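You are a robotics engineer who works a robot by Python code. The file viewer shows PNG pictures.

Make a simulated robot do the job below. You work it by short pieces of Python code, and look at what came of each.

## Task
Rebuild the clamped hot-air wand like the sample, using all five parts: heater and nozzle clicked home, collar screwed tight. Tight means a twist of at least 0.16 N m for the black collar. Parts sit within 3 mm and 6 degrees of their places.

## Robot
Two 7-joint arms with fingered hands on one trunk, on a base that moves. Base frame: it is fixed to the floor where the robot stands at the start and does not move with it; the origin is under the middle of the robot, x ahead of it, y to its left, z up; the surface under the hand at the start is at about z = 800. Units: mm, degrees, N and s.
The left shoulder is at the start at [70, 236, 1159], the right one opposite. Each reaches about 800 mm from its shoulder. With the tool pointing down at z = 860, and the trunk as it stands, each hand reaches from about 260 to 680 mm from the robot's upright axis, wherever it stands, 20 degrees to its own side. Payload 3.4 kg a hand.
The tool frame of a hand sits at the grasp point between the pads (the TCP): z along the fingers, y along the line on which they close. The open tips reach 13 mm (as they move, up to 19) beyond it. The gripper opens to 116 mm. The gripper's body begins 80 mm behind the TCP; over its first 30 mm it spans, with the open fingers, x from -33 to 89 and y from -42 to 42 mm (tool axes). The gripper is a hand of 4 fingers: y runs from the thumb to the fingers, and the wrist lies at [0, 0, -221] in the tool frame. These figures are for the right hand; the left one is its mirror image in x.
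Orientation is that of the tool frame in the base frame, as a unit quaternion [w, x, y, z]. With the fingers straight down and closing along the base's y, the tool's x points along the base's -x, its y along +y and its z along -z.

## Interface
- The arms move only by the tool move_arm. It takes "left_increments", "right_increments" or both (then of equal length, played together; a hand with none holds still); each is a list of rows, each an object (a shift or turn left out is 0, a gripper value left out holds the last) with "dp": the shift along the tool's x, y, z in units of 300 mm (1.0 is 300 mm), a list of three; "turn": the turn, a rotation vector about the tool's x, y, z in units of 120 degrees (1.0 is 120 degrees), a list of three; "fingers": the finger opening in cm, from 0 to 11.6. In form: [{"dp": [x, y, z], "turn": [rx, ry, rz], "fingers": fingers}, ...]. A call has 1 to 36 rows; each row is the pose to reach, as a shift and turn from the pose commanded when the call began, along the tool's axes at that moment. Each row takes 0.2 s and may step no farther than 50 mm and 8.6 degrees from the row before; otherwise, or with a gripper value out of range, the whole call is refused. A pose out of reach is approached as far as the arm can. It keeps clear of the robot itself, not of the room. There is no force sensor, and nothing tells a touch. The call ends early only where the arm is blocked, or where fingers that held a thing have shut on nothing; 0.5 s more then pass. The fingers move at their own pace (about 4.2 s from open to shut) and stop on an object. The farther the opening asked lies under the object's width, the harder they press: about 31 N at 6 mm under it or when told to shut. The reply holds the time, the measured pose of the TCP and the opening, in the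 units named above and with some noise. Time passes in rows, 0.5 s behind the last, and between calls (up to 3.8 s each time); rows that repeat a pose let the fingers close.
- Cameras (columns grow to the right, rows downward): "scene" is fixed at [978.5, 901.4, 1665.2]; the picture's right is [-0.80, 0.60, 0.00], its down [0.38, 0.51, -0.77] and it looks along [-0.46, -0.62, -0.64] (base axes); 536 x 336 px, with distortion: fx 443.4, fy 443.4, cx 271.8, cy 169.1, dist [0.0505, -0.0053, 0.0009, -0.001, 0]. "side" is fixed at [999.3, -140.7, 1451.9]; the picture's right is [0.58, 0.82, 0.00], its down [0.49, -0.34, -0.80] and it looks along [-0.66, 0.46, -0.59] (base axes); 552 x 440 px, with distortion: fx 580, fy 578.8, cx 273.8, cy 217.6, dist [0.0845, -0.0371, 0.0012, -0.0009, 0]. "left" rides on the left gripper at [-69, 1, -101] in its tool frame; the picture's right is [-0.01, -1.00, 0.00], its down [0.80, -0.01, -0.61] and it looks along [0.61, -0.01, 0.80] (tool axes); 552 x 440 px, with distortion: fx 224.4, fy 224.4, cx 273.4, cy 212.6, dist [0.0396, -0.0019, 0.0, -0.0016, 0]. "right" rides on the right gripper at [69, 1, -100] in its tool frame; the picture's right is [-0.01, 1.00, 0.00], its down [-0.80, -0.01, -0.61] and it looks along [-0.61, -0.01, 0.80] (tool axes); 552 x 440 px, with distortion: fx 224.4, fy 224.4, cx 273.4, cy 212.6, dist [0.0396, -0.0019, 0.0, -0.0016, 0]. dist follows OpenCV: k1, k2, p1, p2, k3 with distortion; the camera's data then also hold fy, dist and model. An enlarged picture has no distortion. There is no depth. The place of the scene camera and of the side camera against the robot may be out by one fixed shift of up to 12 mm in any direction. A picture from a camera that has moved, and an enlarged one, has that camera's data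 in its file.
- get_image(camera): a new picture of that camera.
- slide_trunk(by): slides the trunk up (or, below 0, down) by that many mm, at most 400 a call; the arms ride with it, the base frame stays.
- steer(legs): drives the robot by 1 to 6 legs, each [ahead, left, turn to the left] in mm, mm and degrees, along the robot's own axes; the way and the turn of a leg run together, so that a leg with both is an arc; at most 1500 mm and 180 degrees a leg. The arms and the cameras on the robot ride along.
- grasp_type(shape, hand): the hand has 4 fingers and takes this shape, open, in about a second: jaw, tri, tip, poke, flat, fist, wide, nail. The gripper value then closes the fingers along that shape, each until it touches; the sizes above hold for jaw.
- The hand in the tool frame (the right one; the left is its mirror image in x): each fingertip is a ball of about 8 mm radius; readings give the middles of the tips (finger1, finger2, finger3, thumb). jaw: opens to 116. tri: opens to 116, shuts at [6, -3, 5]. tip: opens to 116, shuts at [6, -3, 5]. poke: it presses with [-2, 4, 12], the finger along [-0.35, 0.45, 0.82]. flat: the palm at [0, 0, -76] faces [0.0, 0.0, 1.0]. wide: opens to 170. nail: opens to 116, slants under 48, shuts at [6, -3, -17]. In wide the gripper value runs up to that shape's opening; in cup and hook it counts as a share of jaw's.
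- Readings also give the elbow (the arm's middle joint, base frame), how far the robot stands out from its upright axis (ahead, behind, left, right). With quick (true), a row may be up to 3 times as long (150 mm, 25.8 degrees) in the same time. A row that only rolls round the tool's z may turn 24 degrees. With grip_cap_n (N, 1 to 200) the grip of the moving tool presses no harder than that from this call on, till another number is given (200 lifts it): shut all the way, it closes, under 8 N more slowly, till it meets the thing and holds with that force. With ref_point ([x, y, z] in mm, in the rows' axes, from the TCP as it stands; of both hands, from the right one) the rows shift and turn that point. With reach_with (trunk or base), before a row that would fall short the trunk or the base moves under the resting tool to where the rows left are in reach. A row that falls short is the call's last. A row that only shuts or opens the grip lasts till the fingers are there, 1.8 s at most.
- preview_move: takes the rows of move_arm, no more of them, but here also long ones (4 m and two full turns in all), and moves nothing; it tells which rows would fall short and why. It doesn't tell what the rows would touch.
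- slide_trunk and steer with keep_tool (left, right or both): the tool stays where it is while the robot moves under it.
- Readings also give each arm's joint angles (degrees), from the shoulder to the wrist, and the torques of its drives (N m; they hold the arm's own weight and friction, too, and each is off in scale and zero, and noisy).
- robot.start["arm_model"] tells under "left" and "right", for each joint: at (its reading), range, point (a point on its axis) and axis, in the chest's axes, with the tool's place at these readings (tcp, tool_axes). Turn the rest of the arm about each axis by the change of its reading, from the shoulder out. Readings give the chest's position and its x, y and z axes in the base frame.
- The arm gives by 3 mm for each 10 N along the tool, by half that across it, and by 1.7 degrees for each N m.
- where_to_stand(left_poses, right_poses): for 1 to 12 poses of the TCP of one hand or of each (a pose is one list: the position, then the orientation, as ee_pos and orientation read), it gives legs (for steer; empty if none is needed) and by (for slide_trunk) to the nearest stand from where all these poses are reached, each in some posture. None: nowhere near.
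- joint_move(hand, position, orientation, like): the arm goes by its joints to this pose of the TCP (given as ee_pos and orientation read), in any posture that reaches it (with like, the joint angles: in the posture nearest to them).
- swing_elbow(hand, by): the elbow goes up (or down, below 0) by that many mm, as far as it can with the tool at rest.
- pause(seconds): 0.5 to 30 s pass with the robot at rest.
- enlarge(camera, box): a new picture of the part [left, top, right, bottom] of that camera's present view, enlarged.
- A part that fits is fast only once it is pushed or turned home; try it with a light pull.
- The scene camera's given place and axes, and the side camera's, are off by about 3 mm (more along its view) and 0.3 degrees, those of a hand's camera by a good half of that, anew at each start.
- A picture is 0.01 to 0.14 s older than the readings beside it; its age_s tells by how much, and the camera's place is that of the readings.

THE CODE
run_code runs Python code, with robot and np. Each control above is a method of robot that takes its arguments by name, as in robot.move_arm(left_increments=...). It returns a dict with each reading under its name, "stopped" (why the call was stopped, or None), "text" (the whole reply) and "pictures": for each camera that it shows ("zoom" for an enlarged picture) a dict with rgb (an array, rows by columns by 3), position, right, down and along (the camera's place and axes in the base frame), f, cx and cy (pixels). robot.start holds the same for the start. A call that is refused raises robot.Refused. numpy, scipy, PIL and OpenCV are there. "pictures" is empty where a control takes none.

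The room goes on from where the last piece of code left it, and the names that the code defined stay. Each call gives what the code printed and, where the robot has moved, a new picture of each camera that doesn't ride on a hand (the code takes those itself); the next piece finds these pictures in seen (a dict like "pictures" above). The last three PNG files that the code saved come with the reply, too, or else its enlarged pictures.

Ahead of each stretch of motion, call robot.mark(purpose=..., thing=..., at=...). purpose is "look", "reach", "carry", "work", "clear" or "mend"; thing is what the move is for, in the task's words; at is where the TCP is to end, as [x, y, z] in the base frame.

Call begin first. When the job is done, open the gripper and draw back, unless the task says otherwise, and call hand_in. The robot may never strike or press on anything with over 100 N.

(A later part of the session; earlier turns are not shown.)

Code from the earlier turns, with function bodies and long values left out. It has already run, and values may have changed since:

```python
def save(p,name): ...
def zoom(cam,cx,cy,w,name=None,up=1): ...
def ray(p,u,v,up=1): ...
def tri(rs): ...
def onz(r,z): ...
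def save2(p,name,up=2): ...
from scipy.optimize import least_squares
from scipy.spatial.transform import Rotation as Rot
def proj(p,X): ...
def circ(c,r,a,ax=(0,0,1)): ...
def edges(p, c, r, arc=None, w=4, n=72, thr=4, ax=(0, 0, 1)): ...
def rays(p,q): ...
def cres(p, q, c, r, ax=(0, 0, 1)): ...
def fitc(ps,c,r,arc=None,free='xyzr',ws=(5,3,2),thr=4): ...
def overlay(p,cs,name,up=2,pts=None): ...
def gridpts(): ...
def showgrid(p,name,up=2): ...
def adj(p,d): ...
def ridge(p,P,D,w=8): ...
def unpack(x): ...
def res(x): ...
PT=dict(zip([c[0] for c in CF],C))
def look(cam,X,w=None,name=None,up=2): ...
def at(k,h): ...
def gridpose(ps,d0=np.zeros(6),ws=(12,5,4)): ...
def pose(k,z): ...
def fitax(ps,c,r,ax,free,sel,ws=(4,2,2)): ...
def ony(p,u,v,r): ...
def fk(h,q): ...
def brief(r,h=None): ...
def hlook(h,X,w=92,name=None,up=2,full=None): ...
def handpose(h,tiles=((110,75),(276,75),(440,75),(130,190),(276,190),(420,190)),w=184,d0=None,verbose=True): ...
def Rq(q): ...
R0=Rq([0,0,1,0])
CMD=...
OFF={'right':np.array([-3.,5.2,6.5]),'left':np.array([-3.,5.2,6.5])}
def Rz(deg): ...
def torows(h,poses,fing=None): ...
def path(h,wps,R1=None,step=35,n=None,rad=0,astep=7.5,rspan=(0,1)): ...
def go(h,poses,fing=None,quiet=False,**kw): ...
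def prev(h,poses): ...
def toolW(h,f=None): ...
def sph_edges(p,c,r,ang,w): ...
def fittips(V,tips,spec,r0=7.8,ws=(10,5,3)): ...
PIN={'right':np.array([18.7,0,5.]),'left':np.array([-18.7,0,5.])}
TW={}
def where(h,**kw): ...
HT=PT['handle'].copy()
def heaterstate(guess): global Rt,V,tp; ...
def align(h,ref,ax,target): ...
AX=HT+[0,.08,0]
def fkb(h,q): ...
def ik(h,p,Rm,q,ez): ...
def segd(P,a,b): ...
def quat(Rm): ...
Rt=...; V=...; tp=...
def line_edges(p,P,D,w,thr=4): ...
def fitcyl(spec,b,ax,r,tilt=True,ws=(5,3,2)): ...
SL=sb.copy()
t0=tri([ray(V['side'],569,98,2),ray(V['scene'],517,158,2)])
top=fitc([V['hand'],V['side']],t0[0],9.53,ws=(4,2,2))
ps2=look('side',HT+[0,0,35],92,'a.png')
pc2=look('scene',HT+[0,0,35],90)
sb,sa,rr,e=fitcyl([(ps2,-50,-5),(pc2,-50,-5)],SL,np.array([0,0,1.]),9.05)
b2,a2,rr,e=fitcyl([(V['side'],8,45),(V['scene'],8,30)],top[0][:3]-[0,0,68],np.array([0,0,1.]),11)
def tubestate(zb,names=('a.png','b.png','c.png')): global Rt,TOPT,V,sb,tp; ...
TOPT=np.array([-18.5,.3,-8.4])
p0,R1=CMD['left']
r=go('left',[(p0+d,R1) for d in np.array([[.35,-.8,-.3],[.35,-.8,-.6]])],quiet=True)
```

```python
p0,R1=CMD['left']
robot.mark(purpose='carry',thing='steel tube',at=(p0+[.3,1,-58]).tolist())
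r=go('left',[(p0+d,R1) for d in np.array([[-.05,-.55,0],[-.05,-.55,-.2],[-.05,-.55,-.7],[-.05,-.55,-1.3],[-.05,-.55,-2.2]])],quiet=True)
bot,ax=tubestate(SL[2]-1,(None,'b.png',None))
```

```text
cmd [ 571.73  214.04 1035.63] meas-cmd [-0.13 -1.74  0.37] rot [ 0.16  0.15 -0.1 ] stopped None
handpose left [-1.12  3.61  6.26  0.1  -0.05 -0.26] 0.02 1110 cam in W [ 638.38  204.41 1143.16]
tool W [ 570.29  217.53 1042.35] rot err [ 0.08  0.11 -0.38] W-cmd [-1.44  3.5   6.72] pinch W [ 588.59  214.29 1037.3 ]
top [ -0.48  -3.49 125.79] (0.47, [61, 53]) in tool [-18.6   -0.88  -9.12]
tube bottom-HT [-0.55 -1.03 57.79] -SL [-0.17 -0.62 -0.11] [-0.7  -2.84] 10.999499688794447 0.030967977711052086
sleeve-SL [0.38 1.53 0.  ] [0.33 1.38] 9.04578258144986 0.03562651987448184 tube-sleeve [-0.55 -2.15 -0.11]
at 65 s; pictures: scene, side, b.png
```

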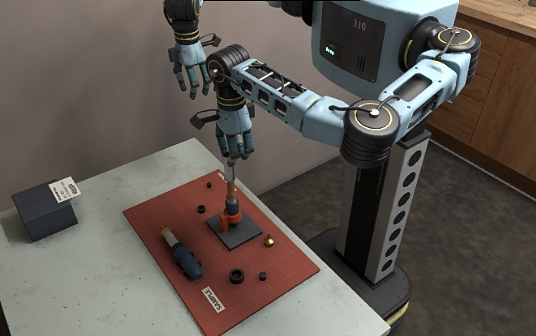

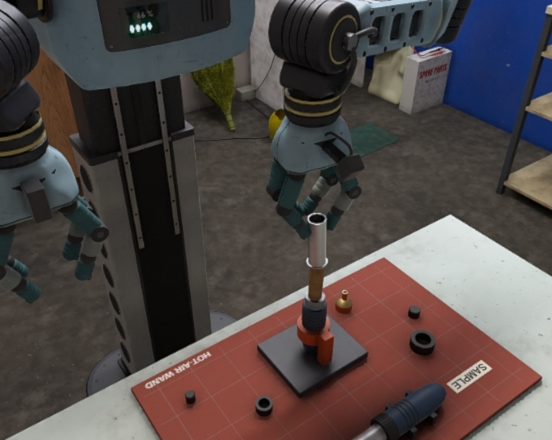

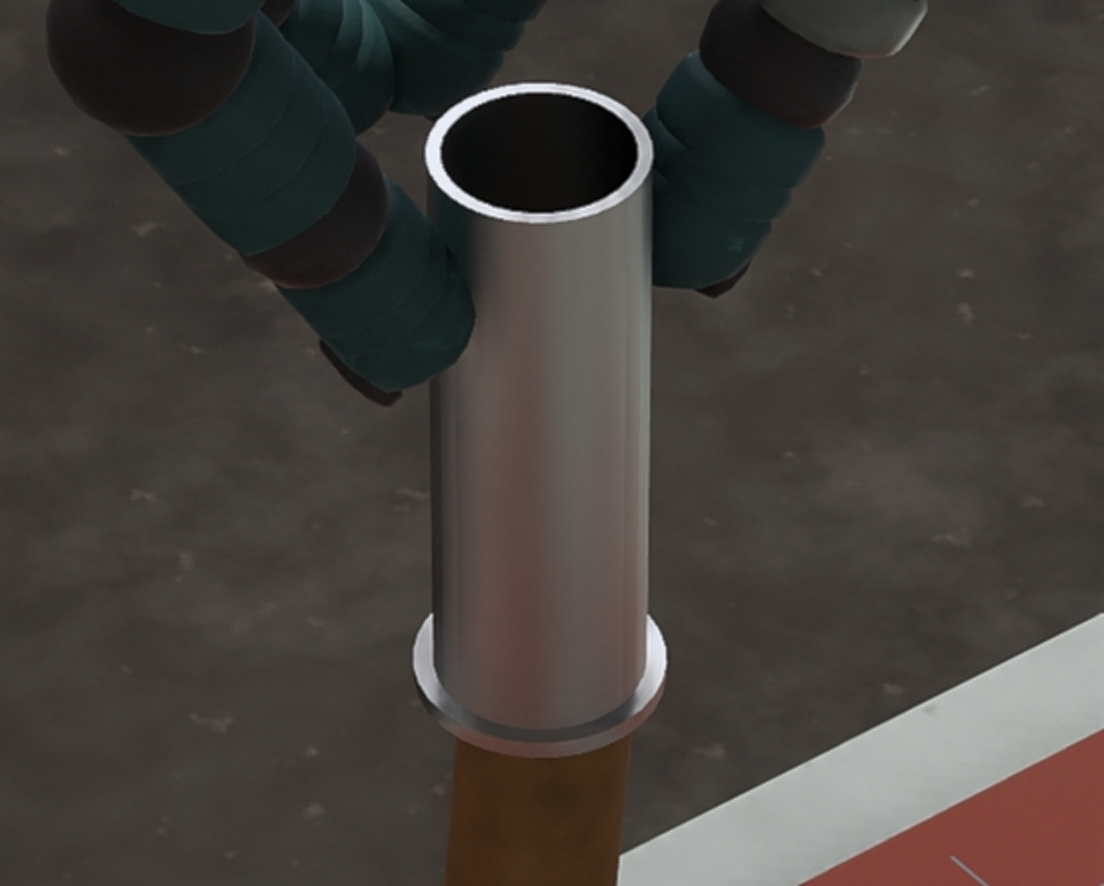

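```python
def pivot(h,ref,rv,shift=(0,0,0)):
    tp,Rt=TW[h];dR=Rot.from_rotvec(np.radians(rv)).as_matrix()
    return CMD[h][0]+(ref+np.array(shift)+dR@(tp-ref)-tp),dR@CMD[h][1]
p1,R1=pivot('left',bot,[4,-.3,0],[0.1,0.2,0.5])
robot.mark(purpose='mend',thing='steel tube',at=p1.tolist())
r=go('left',path('left',[p1],R1,n=4),quiet=True)
def tubestate(zb,names=('a.png','b.png','c.png')):
    global V,tp,Rt,TOPT,sb,AXT
    tp,Rt=where('left');mid=np.r_[HT[:2],zb+31];a=Rt@AXT
    V={'hand':hlook('left',mid+[0,0,12],170,names[0]),'side':look('side',mid,92,names[1]),'scene':look('scene',mid,90,names[2])}
    bot,ax,rr,e=fitcyl([(V['side'],8,45),(V['scene'],8,30),(V['hand'],15,45)],tp+Rt@TOPT-68*a,a,11,ws=(8,5,3,2))
    best=None
    for dz in np.arange(-2.4,2.5,.4):
        L=68+dz
        for w in (2.5,2):
            E=[(p,rad,edges(p,bot+L*ax,rad,None,w,ax=ax)) for p in (V['side'],) for rad in (9.55,11)]
            if sum(len(x[2]) for x in E)<30: break
            s=least_squares(lambda x:np.concatenate([cres(p,e_,bot+x[0]*ax,rad,ax) for p,rad,e_ in E if len(e_)]),[L],loss='soft_l1',f_scale=.5);L=s.x[0]
        else:
            sc=(abs(s.fun)<.7).sum()
            if best is None or sc>best[0]: best=(sc,L)
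    top=bot+best[1]*ax;bot=top-68*ax;TOPT=Rt.T@(top-tp);AXT=Rt.T@ax
    print('top in tool',TOPT,best[0],'\ntube bottom-HT',bot-HT,'-SL',bot-SL,'tilt',np.degrees(ax[:2]),rr,e)
    if zb>HT[2]+30:
        ps2=look('side',HT+[0,0,35],92);pc2=look('scene',HT+[0,0,35],90);hh=zb-SL[2]-10
        sb,sa,rr,e=fitcyl([(ps2,-50,hh),(pc2,-50,hh)],SL,np.array([0,0,1.]),9.05);print('sleeve-SL',sb-SL,np.degrees(sa[:2]),rr,e,'tube-sleeve',bot-sb)
    return bot,ax
AXT=Rt.T@ax
bot,ax=tubestate(SL[2],(None,'b.png','c.png'))
```

```text
cmd [ 571.52  210.12 1036.03] meas-cmd [-1.02 -0.62 -0.53] rot [-0.08  0.01 -0.11] stopped None
handpose left [-0.74  5.75  6.83 -0.13  0.   -0.08] 0.021 1168 cam in W [ 637.76  194.75 1141.93]
tool W [ 570.23  213.99 1041.74] rot err [-0.42  0.11 -0.37] W-cmd [-1.29  3.87  5.71] pinch W [ 588.56  211.06 1036.6 ]
top in tool [-18.5   -1.09  -8.55] 144 
tube bottom-HT [-0.6   0.03 56.86] -SL [-0.22  0.45 -1.04] tilt [-0.1  -6.53] 10.994691064489006 0.021692023867217358
sleeve-SL [-0.18  1.49  0.  ] [-0.24  1.39] 9.03707269280534 0.03708294427685299 tube-sleeve [-0.04 -1.04 -1.04]
at 66 s; pictures: scene, side, b.png, c.png
```

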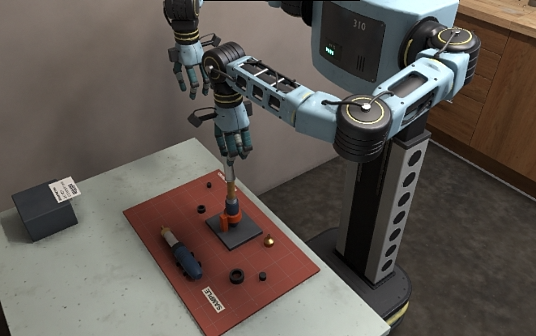

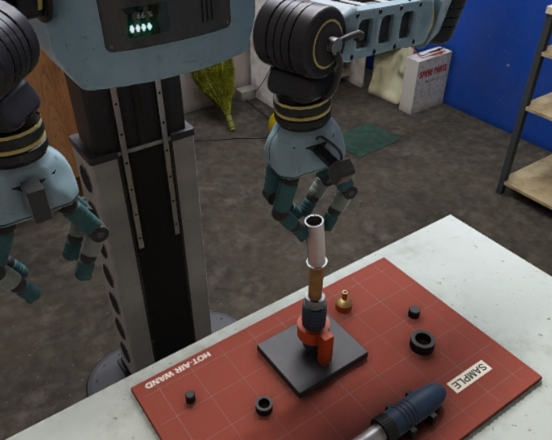

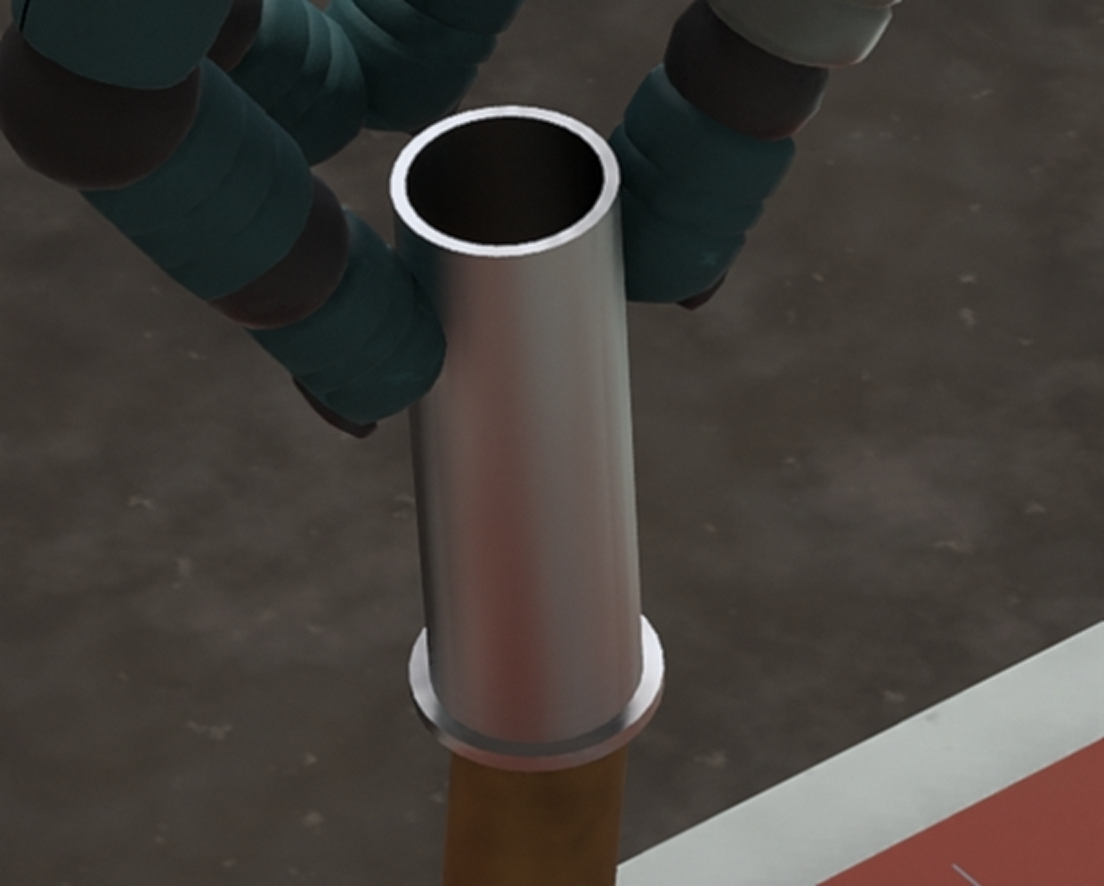

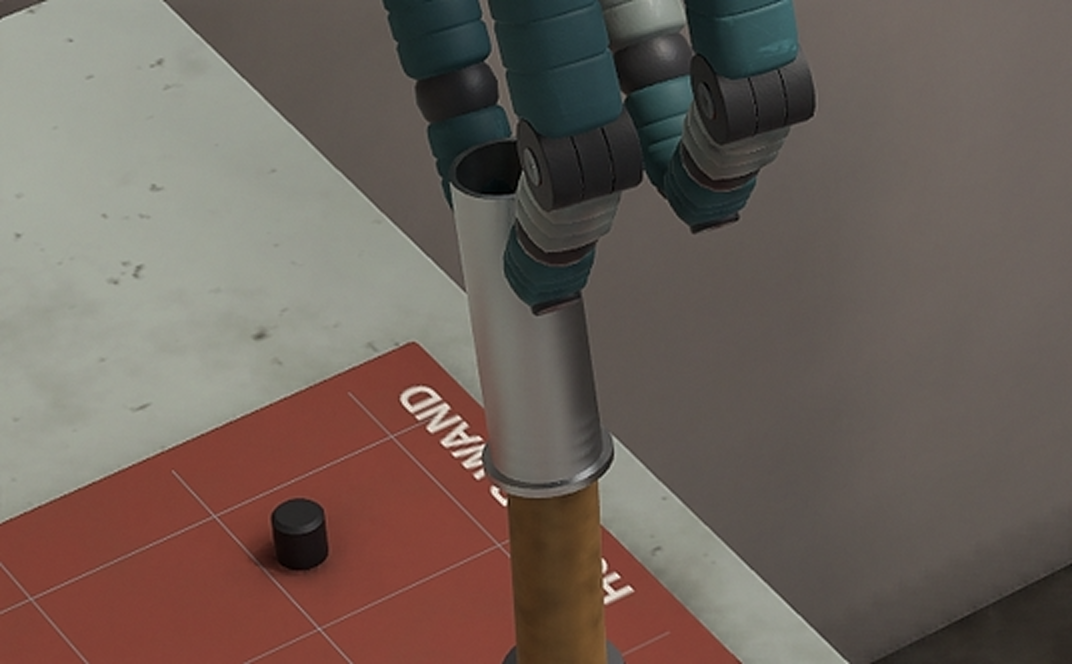

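```python
ps=[pivot('left',bot,[a,0,0],s) for a,s in [(0,[0,.6,.1]),(0,[0,1.2,.1]),(0,[0,1.7,0]),(-.3,[0,1.7,-.5]),(-1,[0,1.5,-1.3]),(-2,[0,1.2,-2.2]),(-3,[0,.8,-3])]]
robot.mark(purpose='carry',thing='steel tube',at=(ps[-1][0]+[0,2,-54]).tolist())
r=go('left',ps,quiet=True)
bot,ax=tubestate(SL[2]-4,(None,'b.png',None))
```

```text
cmd [ 571.52  214.03 1033.09] meas-cmd [ 0.78  0.67 -0.39] rot [ 0.39 -0.   -0.11] stopped None
handpose left [-0.75  3.67  6.65  0.24 -0.   -0.27] 0.02 1116 cam in W [ 638.05  202.87 1139.55]
tool W [ 570.69  218.29 1038.58] rot err [ 0.38  0.   -0.4 ] W-cmd [-0.83  4.26  5.49] pinch W [ 589.02  215.15 1033.59]
top in tool [-18.41  -0.54  -8.1 ] 144 
tube bottom-HT [ 0.44  0.73 53.13] -SL [ 0.83  1.15 -4.77] tilt [-0.6  -2.75] 11.00664733146012 0.025803856225019572
sleeve-SL [0.38 0.43 0.  ] [0.36 0.32] 9.044700894055042 0.034385514831004826 tube-sleeve [ 0.45  0.72 -4.77]
at 68 s; pictures: scene, side, b.png
```

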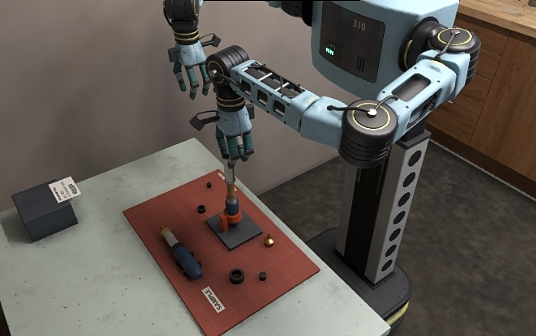

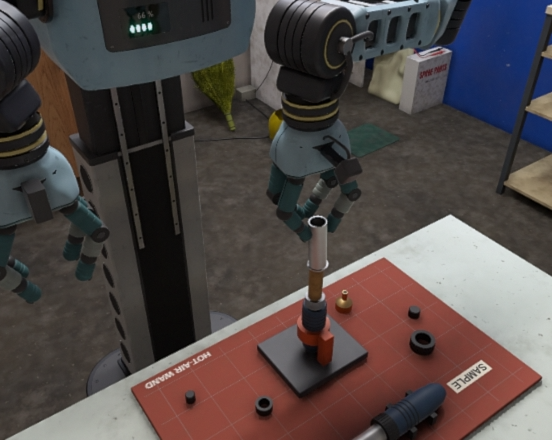

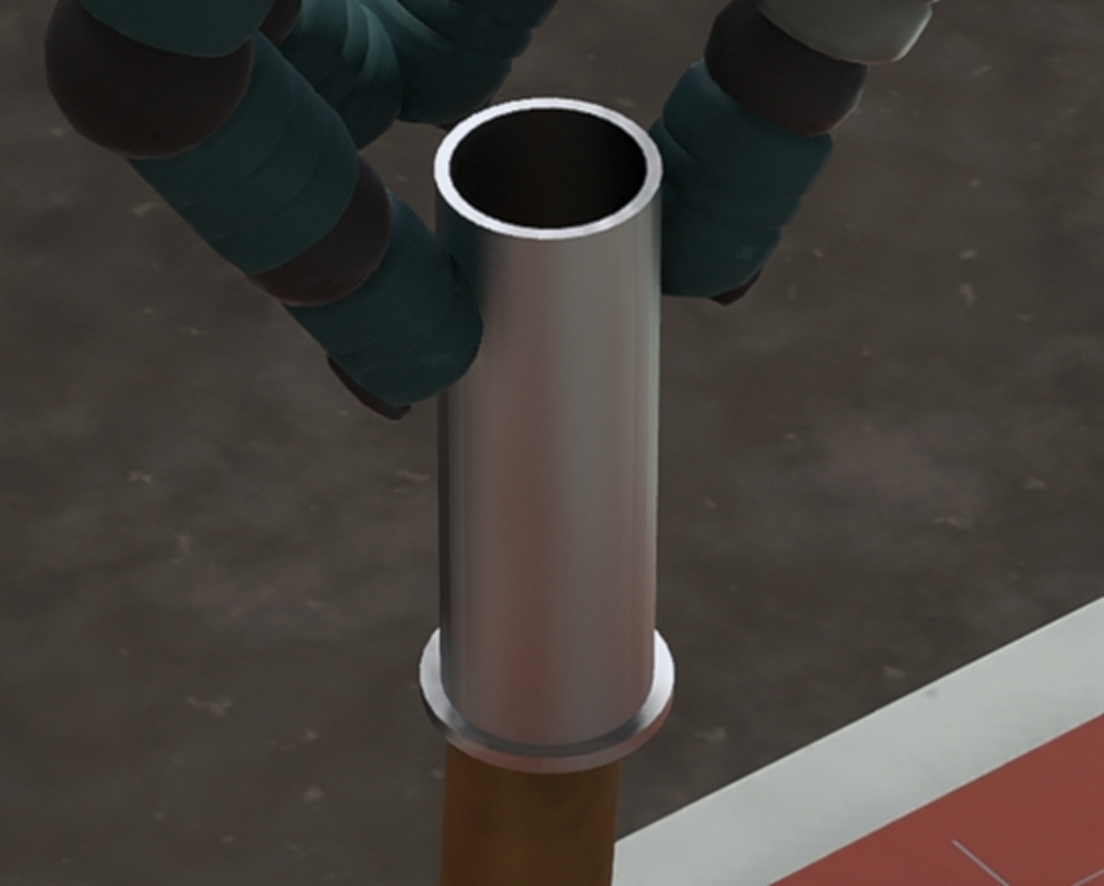

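```python
p1,R1=align('left',bot,ax,AX+[0,0,48])
ps=path('left',[p1],R1,n=3)+[(p1-[0,0,d],R1) for d in (4,10,17,24,31,37,42,45.5,47.5,48.7)]
r=go('left',ps)
bot,ax=tubestate(HT[2])
```

```text
t 70.6 stopped None
left [570.6, 215.0, 979.8] [0.0, 0.088, 0.996, -0.004] open 11.0 jaw 
  tips [[-18.5, 16.0, 4.0], [19.4, 6.4, 4.2], [18.5, -5.6, 4.5], [-19.3, -15.6, 5.0]] 
  q [74.5, 17.3, -82.3, 93.3, 75.4, -93.0, 154.4] tq [8.21, -1.05, 4.31, 1.81, -0.08, 0.09, 0.03] elbow [460.8, 504.1, 1191.4]
base [130.2, 213.0, -0.1] chest [133.5, 212.7, 1258.0]
cmd [571.71 216.25 979.33] meas-cmd [-1.11 -1.25  0.47] rot [ 0.19 -0.12 -0.11] stopped None
handpose left [-1.97  4.26  6.19  0.08 -0.05 -0.23] 0.017 912 cam in W [ 638.43  209.96 1086.69]
tool W [570.33 219.87 985.52] rot err [-0.02 -0.2  -0.43] W-cmd [-1.38  3.61  6.19] pinch W [588.63 216.45 980.57]
top in tool [-18.5   -0.56  -8.25] 144 
tube bottom-HT [-0.35 -0.97  0.22] -SL [  0.03  -0.55 -57.68] tilt [-0.11  0.35] 11.004549694161977 0.02427223696803793
at 71 s; pictures: scene, side, a.png, b.png, c.png
```

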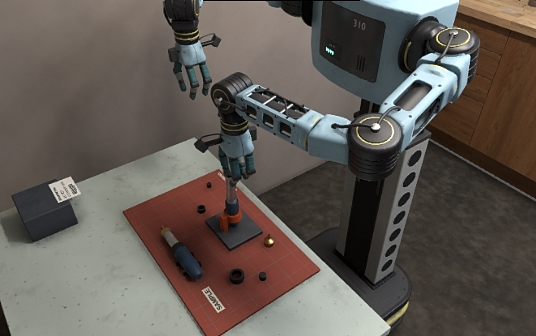

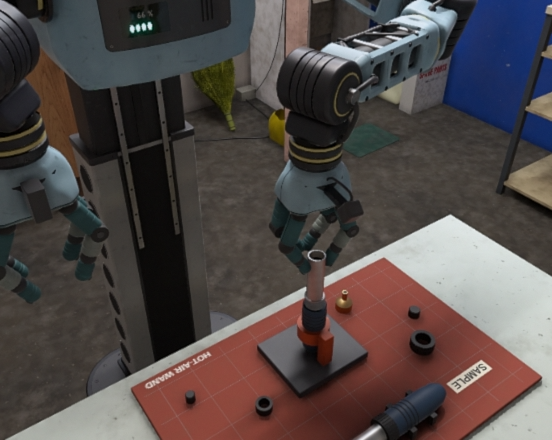

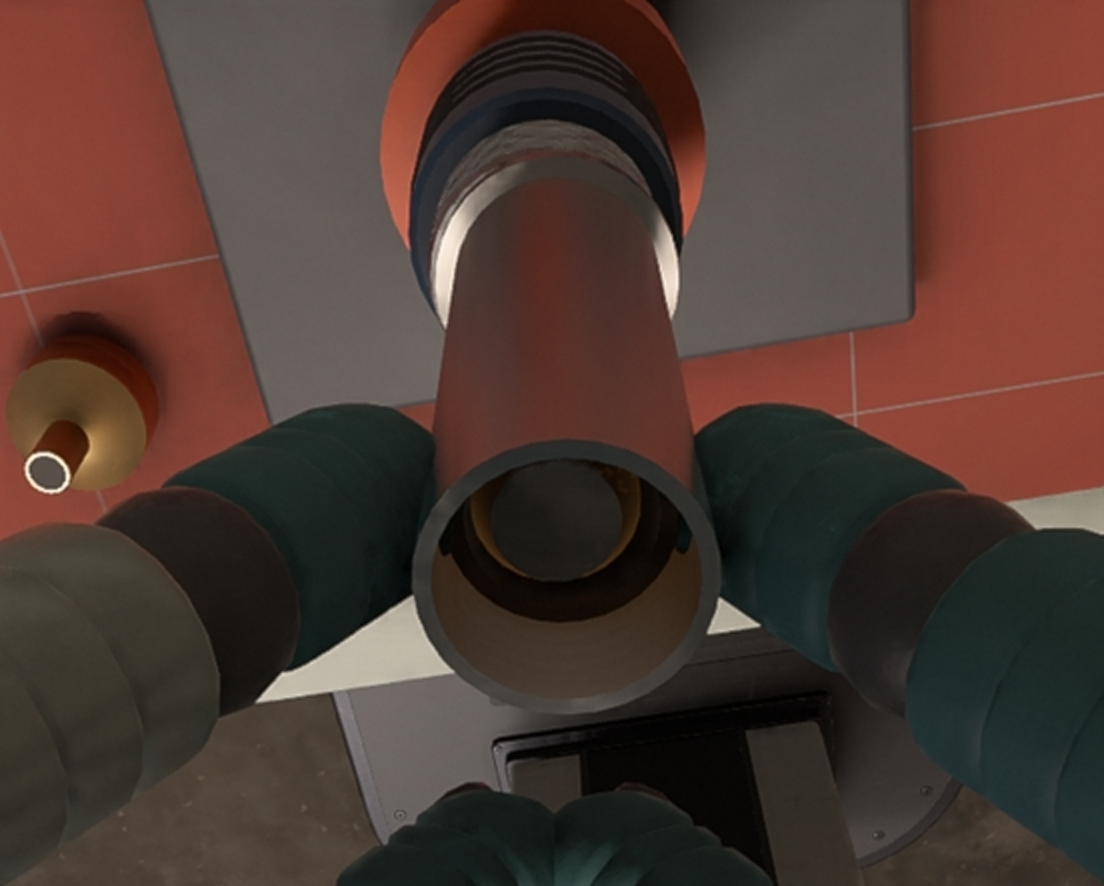

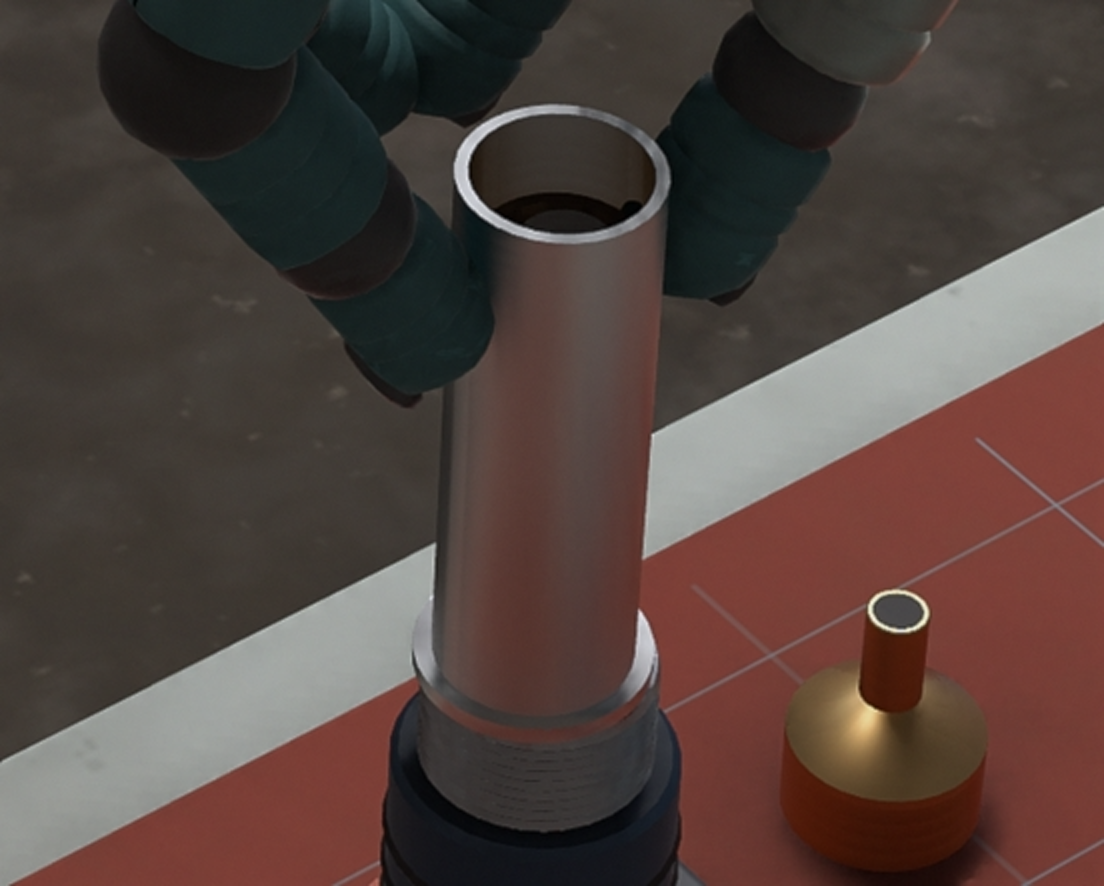

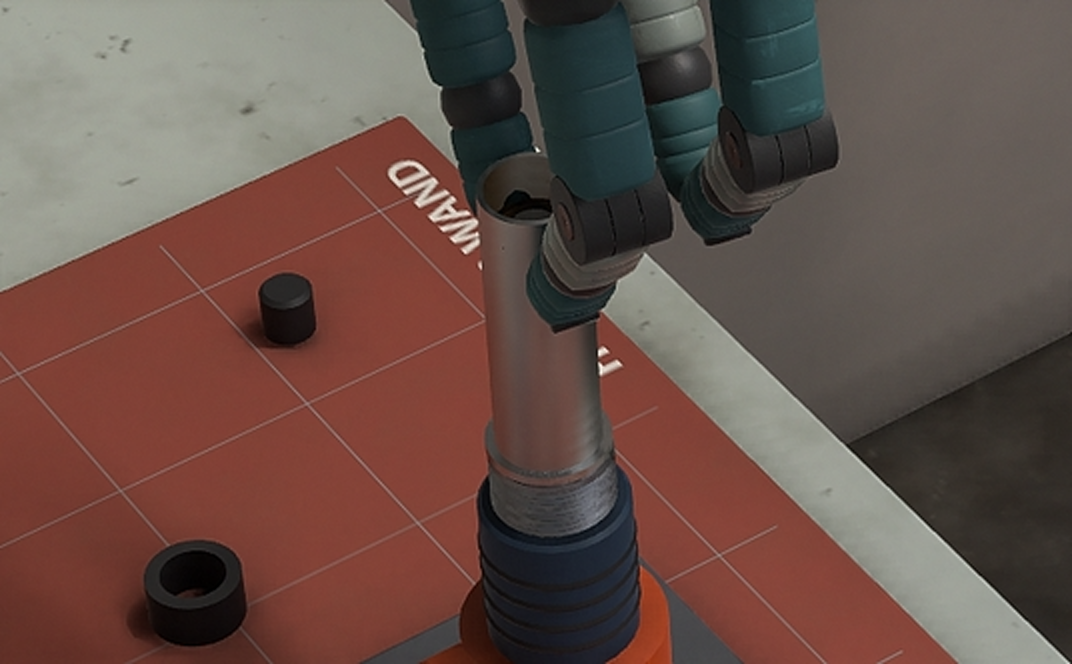

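```python
p0,R1=CMD['left']
r=go('left',[(p0+[.3,.7,0],R1),(p0+[.35,.85,0],R1)],quiet=True)
bot,ax=tubestate(HT[2],(None,'b.png',None))
```

```text
cmd [572.06 217.1  979.33] meas-cmd [ 0.44 -1.4  -0.53] rot [ 0.18 -0.23 -0.11] stopped None
handpose left [-0.5   4.53  7.07  0.08 -0.06 -0.14] 0.018 934 cam in W [ 638.5   210.43 1086.47]
tool W [570.49 220.32 985.25] rot err [-0.03 -0.25 -0.43] W-cmd [-1.57  3.21  5.92] pinch W [588.79 216.89 980.32]
top in tool [-18.48  -0.56  -8.44] 144 
tube bottom-HT [-0.28 -0.79  0.17] -SL [  0.1   -0.37 -57.73] tilt [-0.06  0.58] 11.005958684196022 0.023582514194541382
at 71 s; pictures: scene, side, b.png
```

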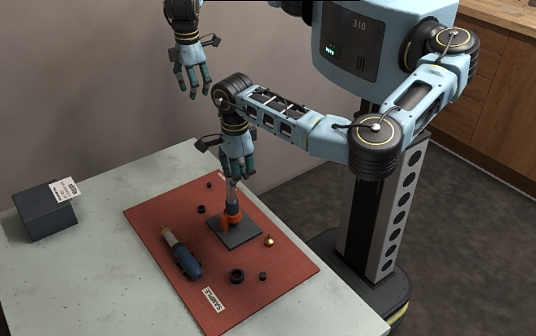

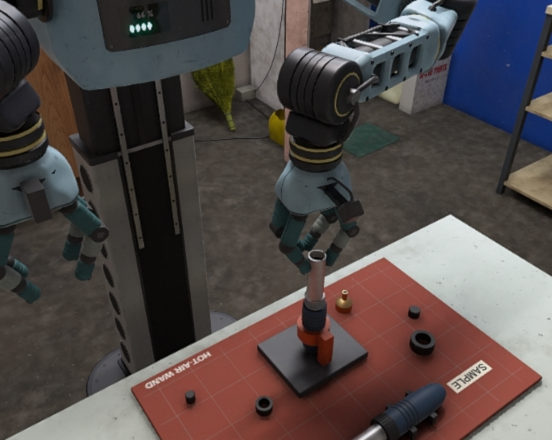

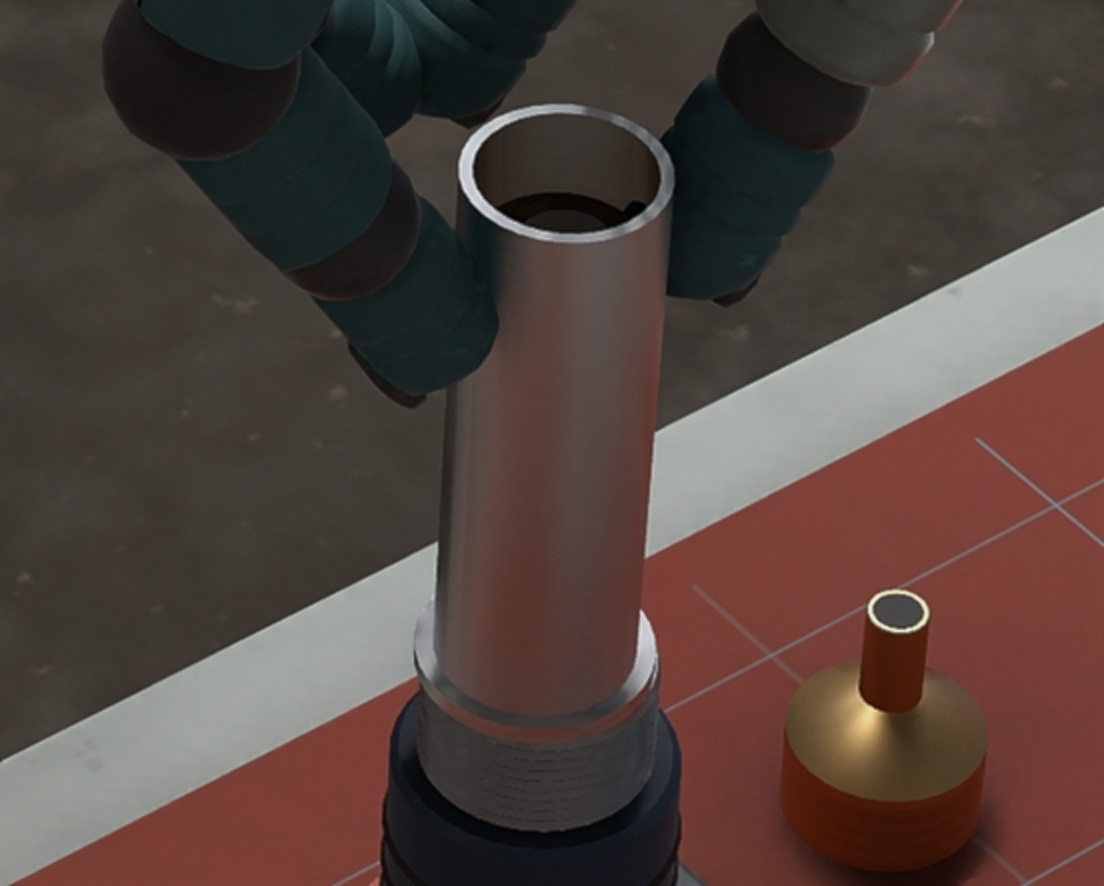

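```python
p0,R1=CMD['left']
robot.mark(purpose='clear',thing='steel tube',at=(p0+[0,0,45]).tolist())
r=go('left',[(p0+[.1,.3,.3],R1)]*2,38,quiet=True)
p0=CMD['left'][0];OFF['left']=np.array([-1.,3.6,5.8])
PIN['left']=np.array([0,0,5.]);gW=at('collar',10.5);tgt=gW-R0@PIN['left']-OFF['left']+[0,0,2]
ps=path('left',[p0+[0,0,55],np.r_[tgt[:2],p0[2]+20],tgt],R0,n=21,rad=[28,90],rspan=(.15,.8))
t=robot.preview_move(left_increments=torows('left',ps))['text'];print(t)
if t.startswith('every'):
    robot.mark(purpose='reach',thing='black collar',at=tgt.tolist())
    r=go('left',ps)
    tp,Rt=where('left');print('err',tp+Rt@PIN['left']-gW)
    hlook('left',gW,200,'a.png');look('side',gW,92,'b.png');pp=look('side',HT+[0,0,30],92,'c.png');pc=look('scene',HT+[0,0,30],90)
    tb,ta,rr,e=fitcyl([(pp,-60,-3),(pc,-60,-3)],HT+[0,0,68],np.array([0,0,1.]),11);print('tube top',tb-HT,np.degrees(ta[:2]),rr,e, fitc([pp],tb,11,free='z',ws=(2,2))[0][2]-HT[2])
```

```text
cmd [572.16 217.4  979.63] meas-cmd [ 1.34 -1.4   0.77] rot [ 0.19 -0.12 -0.11] stopped None
every row is in reach
left fingertips at the last pose, as now bent (base frame): [[687.0, 376.0, 821.0], [649.0, 374.0, 821.0], [649.0, 322.0, 821.0], [687.0, 320.0, 821.0]]
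t 77.0 stopped None
left [667.7, 348.9, 825.5] [0.0, 0.0, 1.0, 0.001] open 38.8 jaw 
  tips [[-19.4, 27.2, 4.5], [19.3, 26.7, 4.0], [18.8, -25.5, 3.6], [-18.3, -26.9, 3.8]] 
  q [62.4, 22.4, -84.2, 63.9, 68.8, -74.4, 133.2] tq [8.83, 0.55, 3.27, 2.53, -0.06, 0.12, 0.08] elbow [434.3, 529.9, 1138.8]
base [130.2, 213.0, -0.1] chest [133.7, 213.1, 1257.8]
cmd [668.24 348.34 825.28] meas-cmd [-0.54  0.56  0.22] rot [ 0.11 -0.    0.  ] stopped None
handpose left [-1.88  4.27  6.97  0.03  0.   -0.19] 0.004 61 cam in W [735.82 353.57 931.97]
tool W [666.94 352.35 830.85] rot err [-0.06 -0.1  -0.27] W-cmd [-1.3   4.02  5.57] pinch W [666.95 352.35 825.85]
err [-0.29  0.41  1.77]
tube top [-0.24 -0.46 68.  ] [ 0.41 -0.31] 11.010422835684702 0.02788902045738073 68.00162770788813
at 77 s; pictures: scene, side, a.png, b.png, c.png
```

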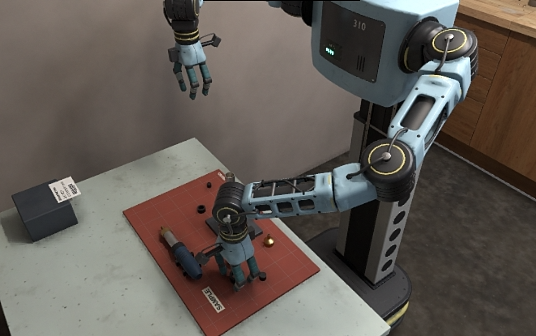

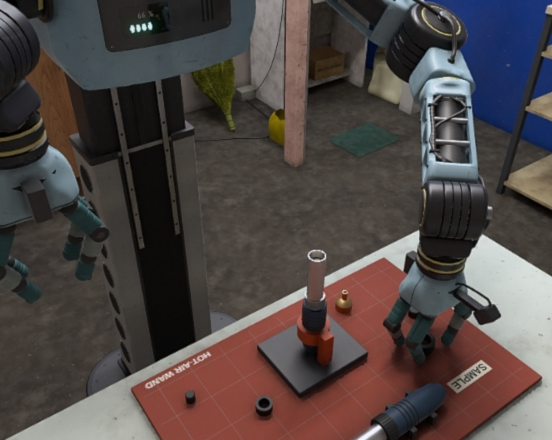

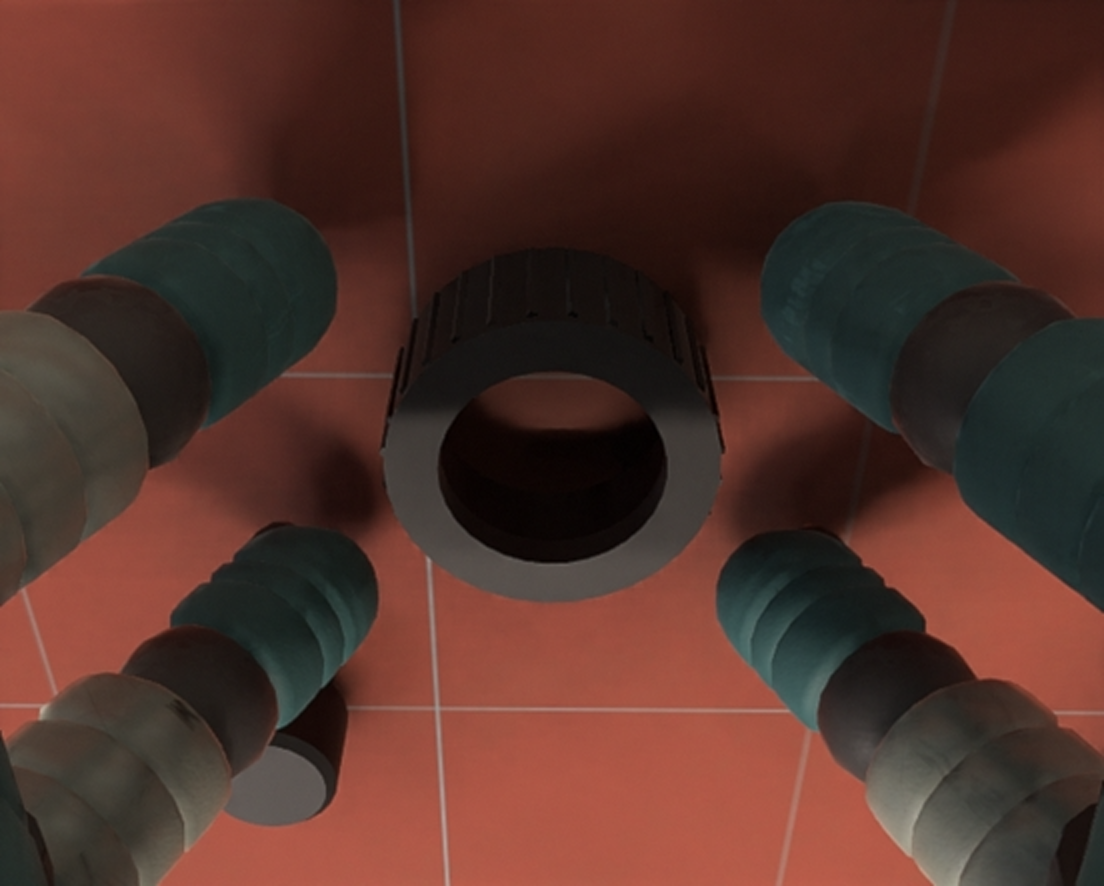

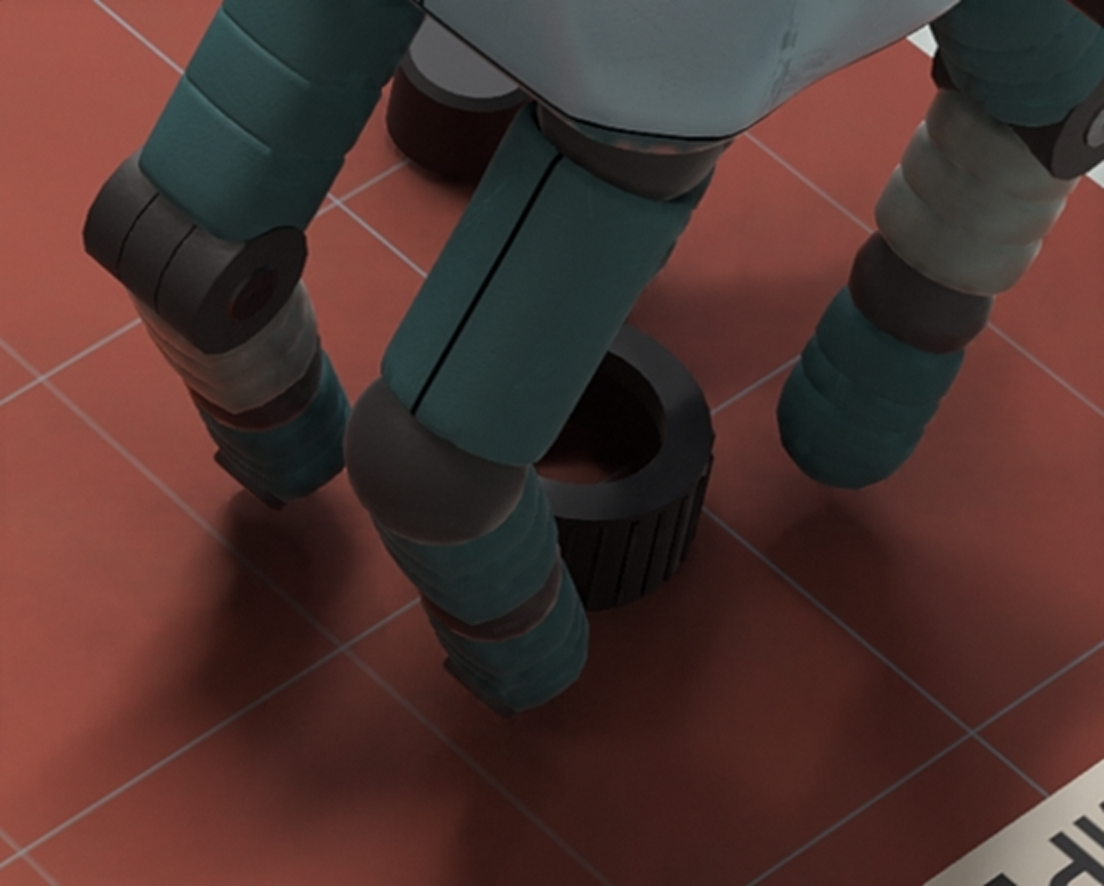

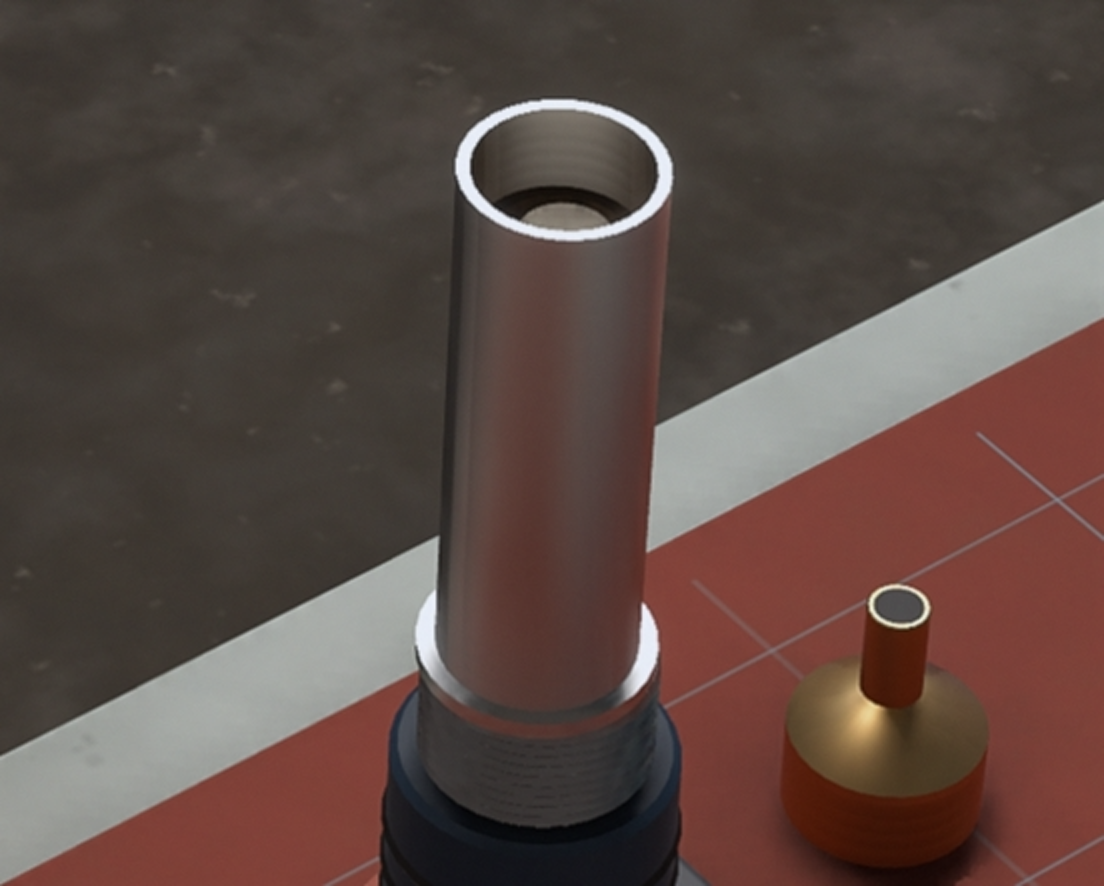

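```python
ph=hlook('left',PT['collar'],92)
ph2=dict(ph);ph2['rgb']=(255*np.clip(np.asarray(ph['rgb'],float)/110,0,1)**0.6)
overlay(ph2,[(PT['collar'],11.27),(PT['collar']-[0,0,3],11.27),(at('collar',0),13.4)],'c.png')
p1=CMD['left'][0]+[.3,-.4,-2.2]
r=go('left',[(p1,R0)]*2,[32,0],grip_cap_n=14)
try:
    tp,Rt=where('left');print('err',tp+Rt@PIN['left']-gW)
except Exception as e: print(e)
ph=hlook('left',gW,200,'a.png');pp=look('side',gW,92,'b.png')
```

```text
t 79.0 stopped None
left [670.0, 347.9, 824.0] [0.001, 0.0, 1.0, 0.001] open 8.1 jaw 
  tips [[-18.6, 10.7, 4.6], [19.3, 10.6, 2.7], [19.3, -10.2, 4.1], [-19.7, -6.7, 2.7]] 
  q [62.3, 22.0, -84.2, 63.2, 68.7, -74.2, 132.9] tq [9.23, 0.3, 3.49, 2.49, -0.03, 0.05, 0.04] elbow [435.6, 527.7, 1136.4]
base [130.2, 213.0, -0.1] chest [133.6, 213.1, 1257.8]
cmd [668.54 347.94 823.08] meas-cmd [ 1.46 -0.04  0.92] rot [ 0.11 -0.11  0.  ] stopped None
handpose left [-0.29  5.64  6.34  0.15 -0.03 -0.24] 0.004 60 cam in W [736.61 352.84 930.14]
tool W [667.86 351.67 828.94] rot err [-0.03 -0.17 -0.26] W-cmd [-0.68  3.73  5.86] pinch W [667.88 351.67 823.94]
err [ 0.63 -0.27 -0.14]
at 79 s; pictures: scene, side, c.png, a.png, b.png
```

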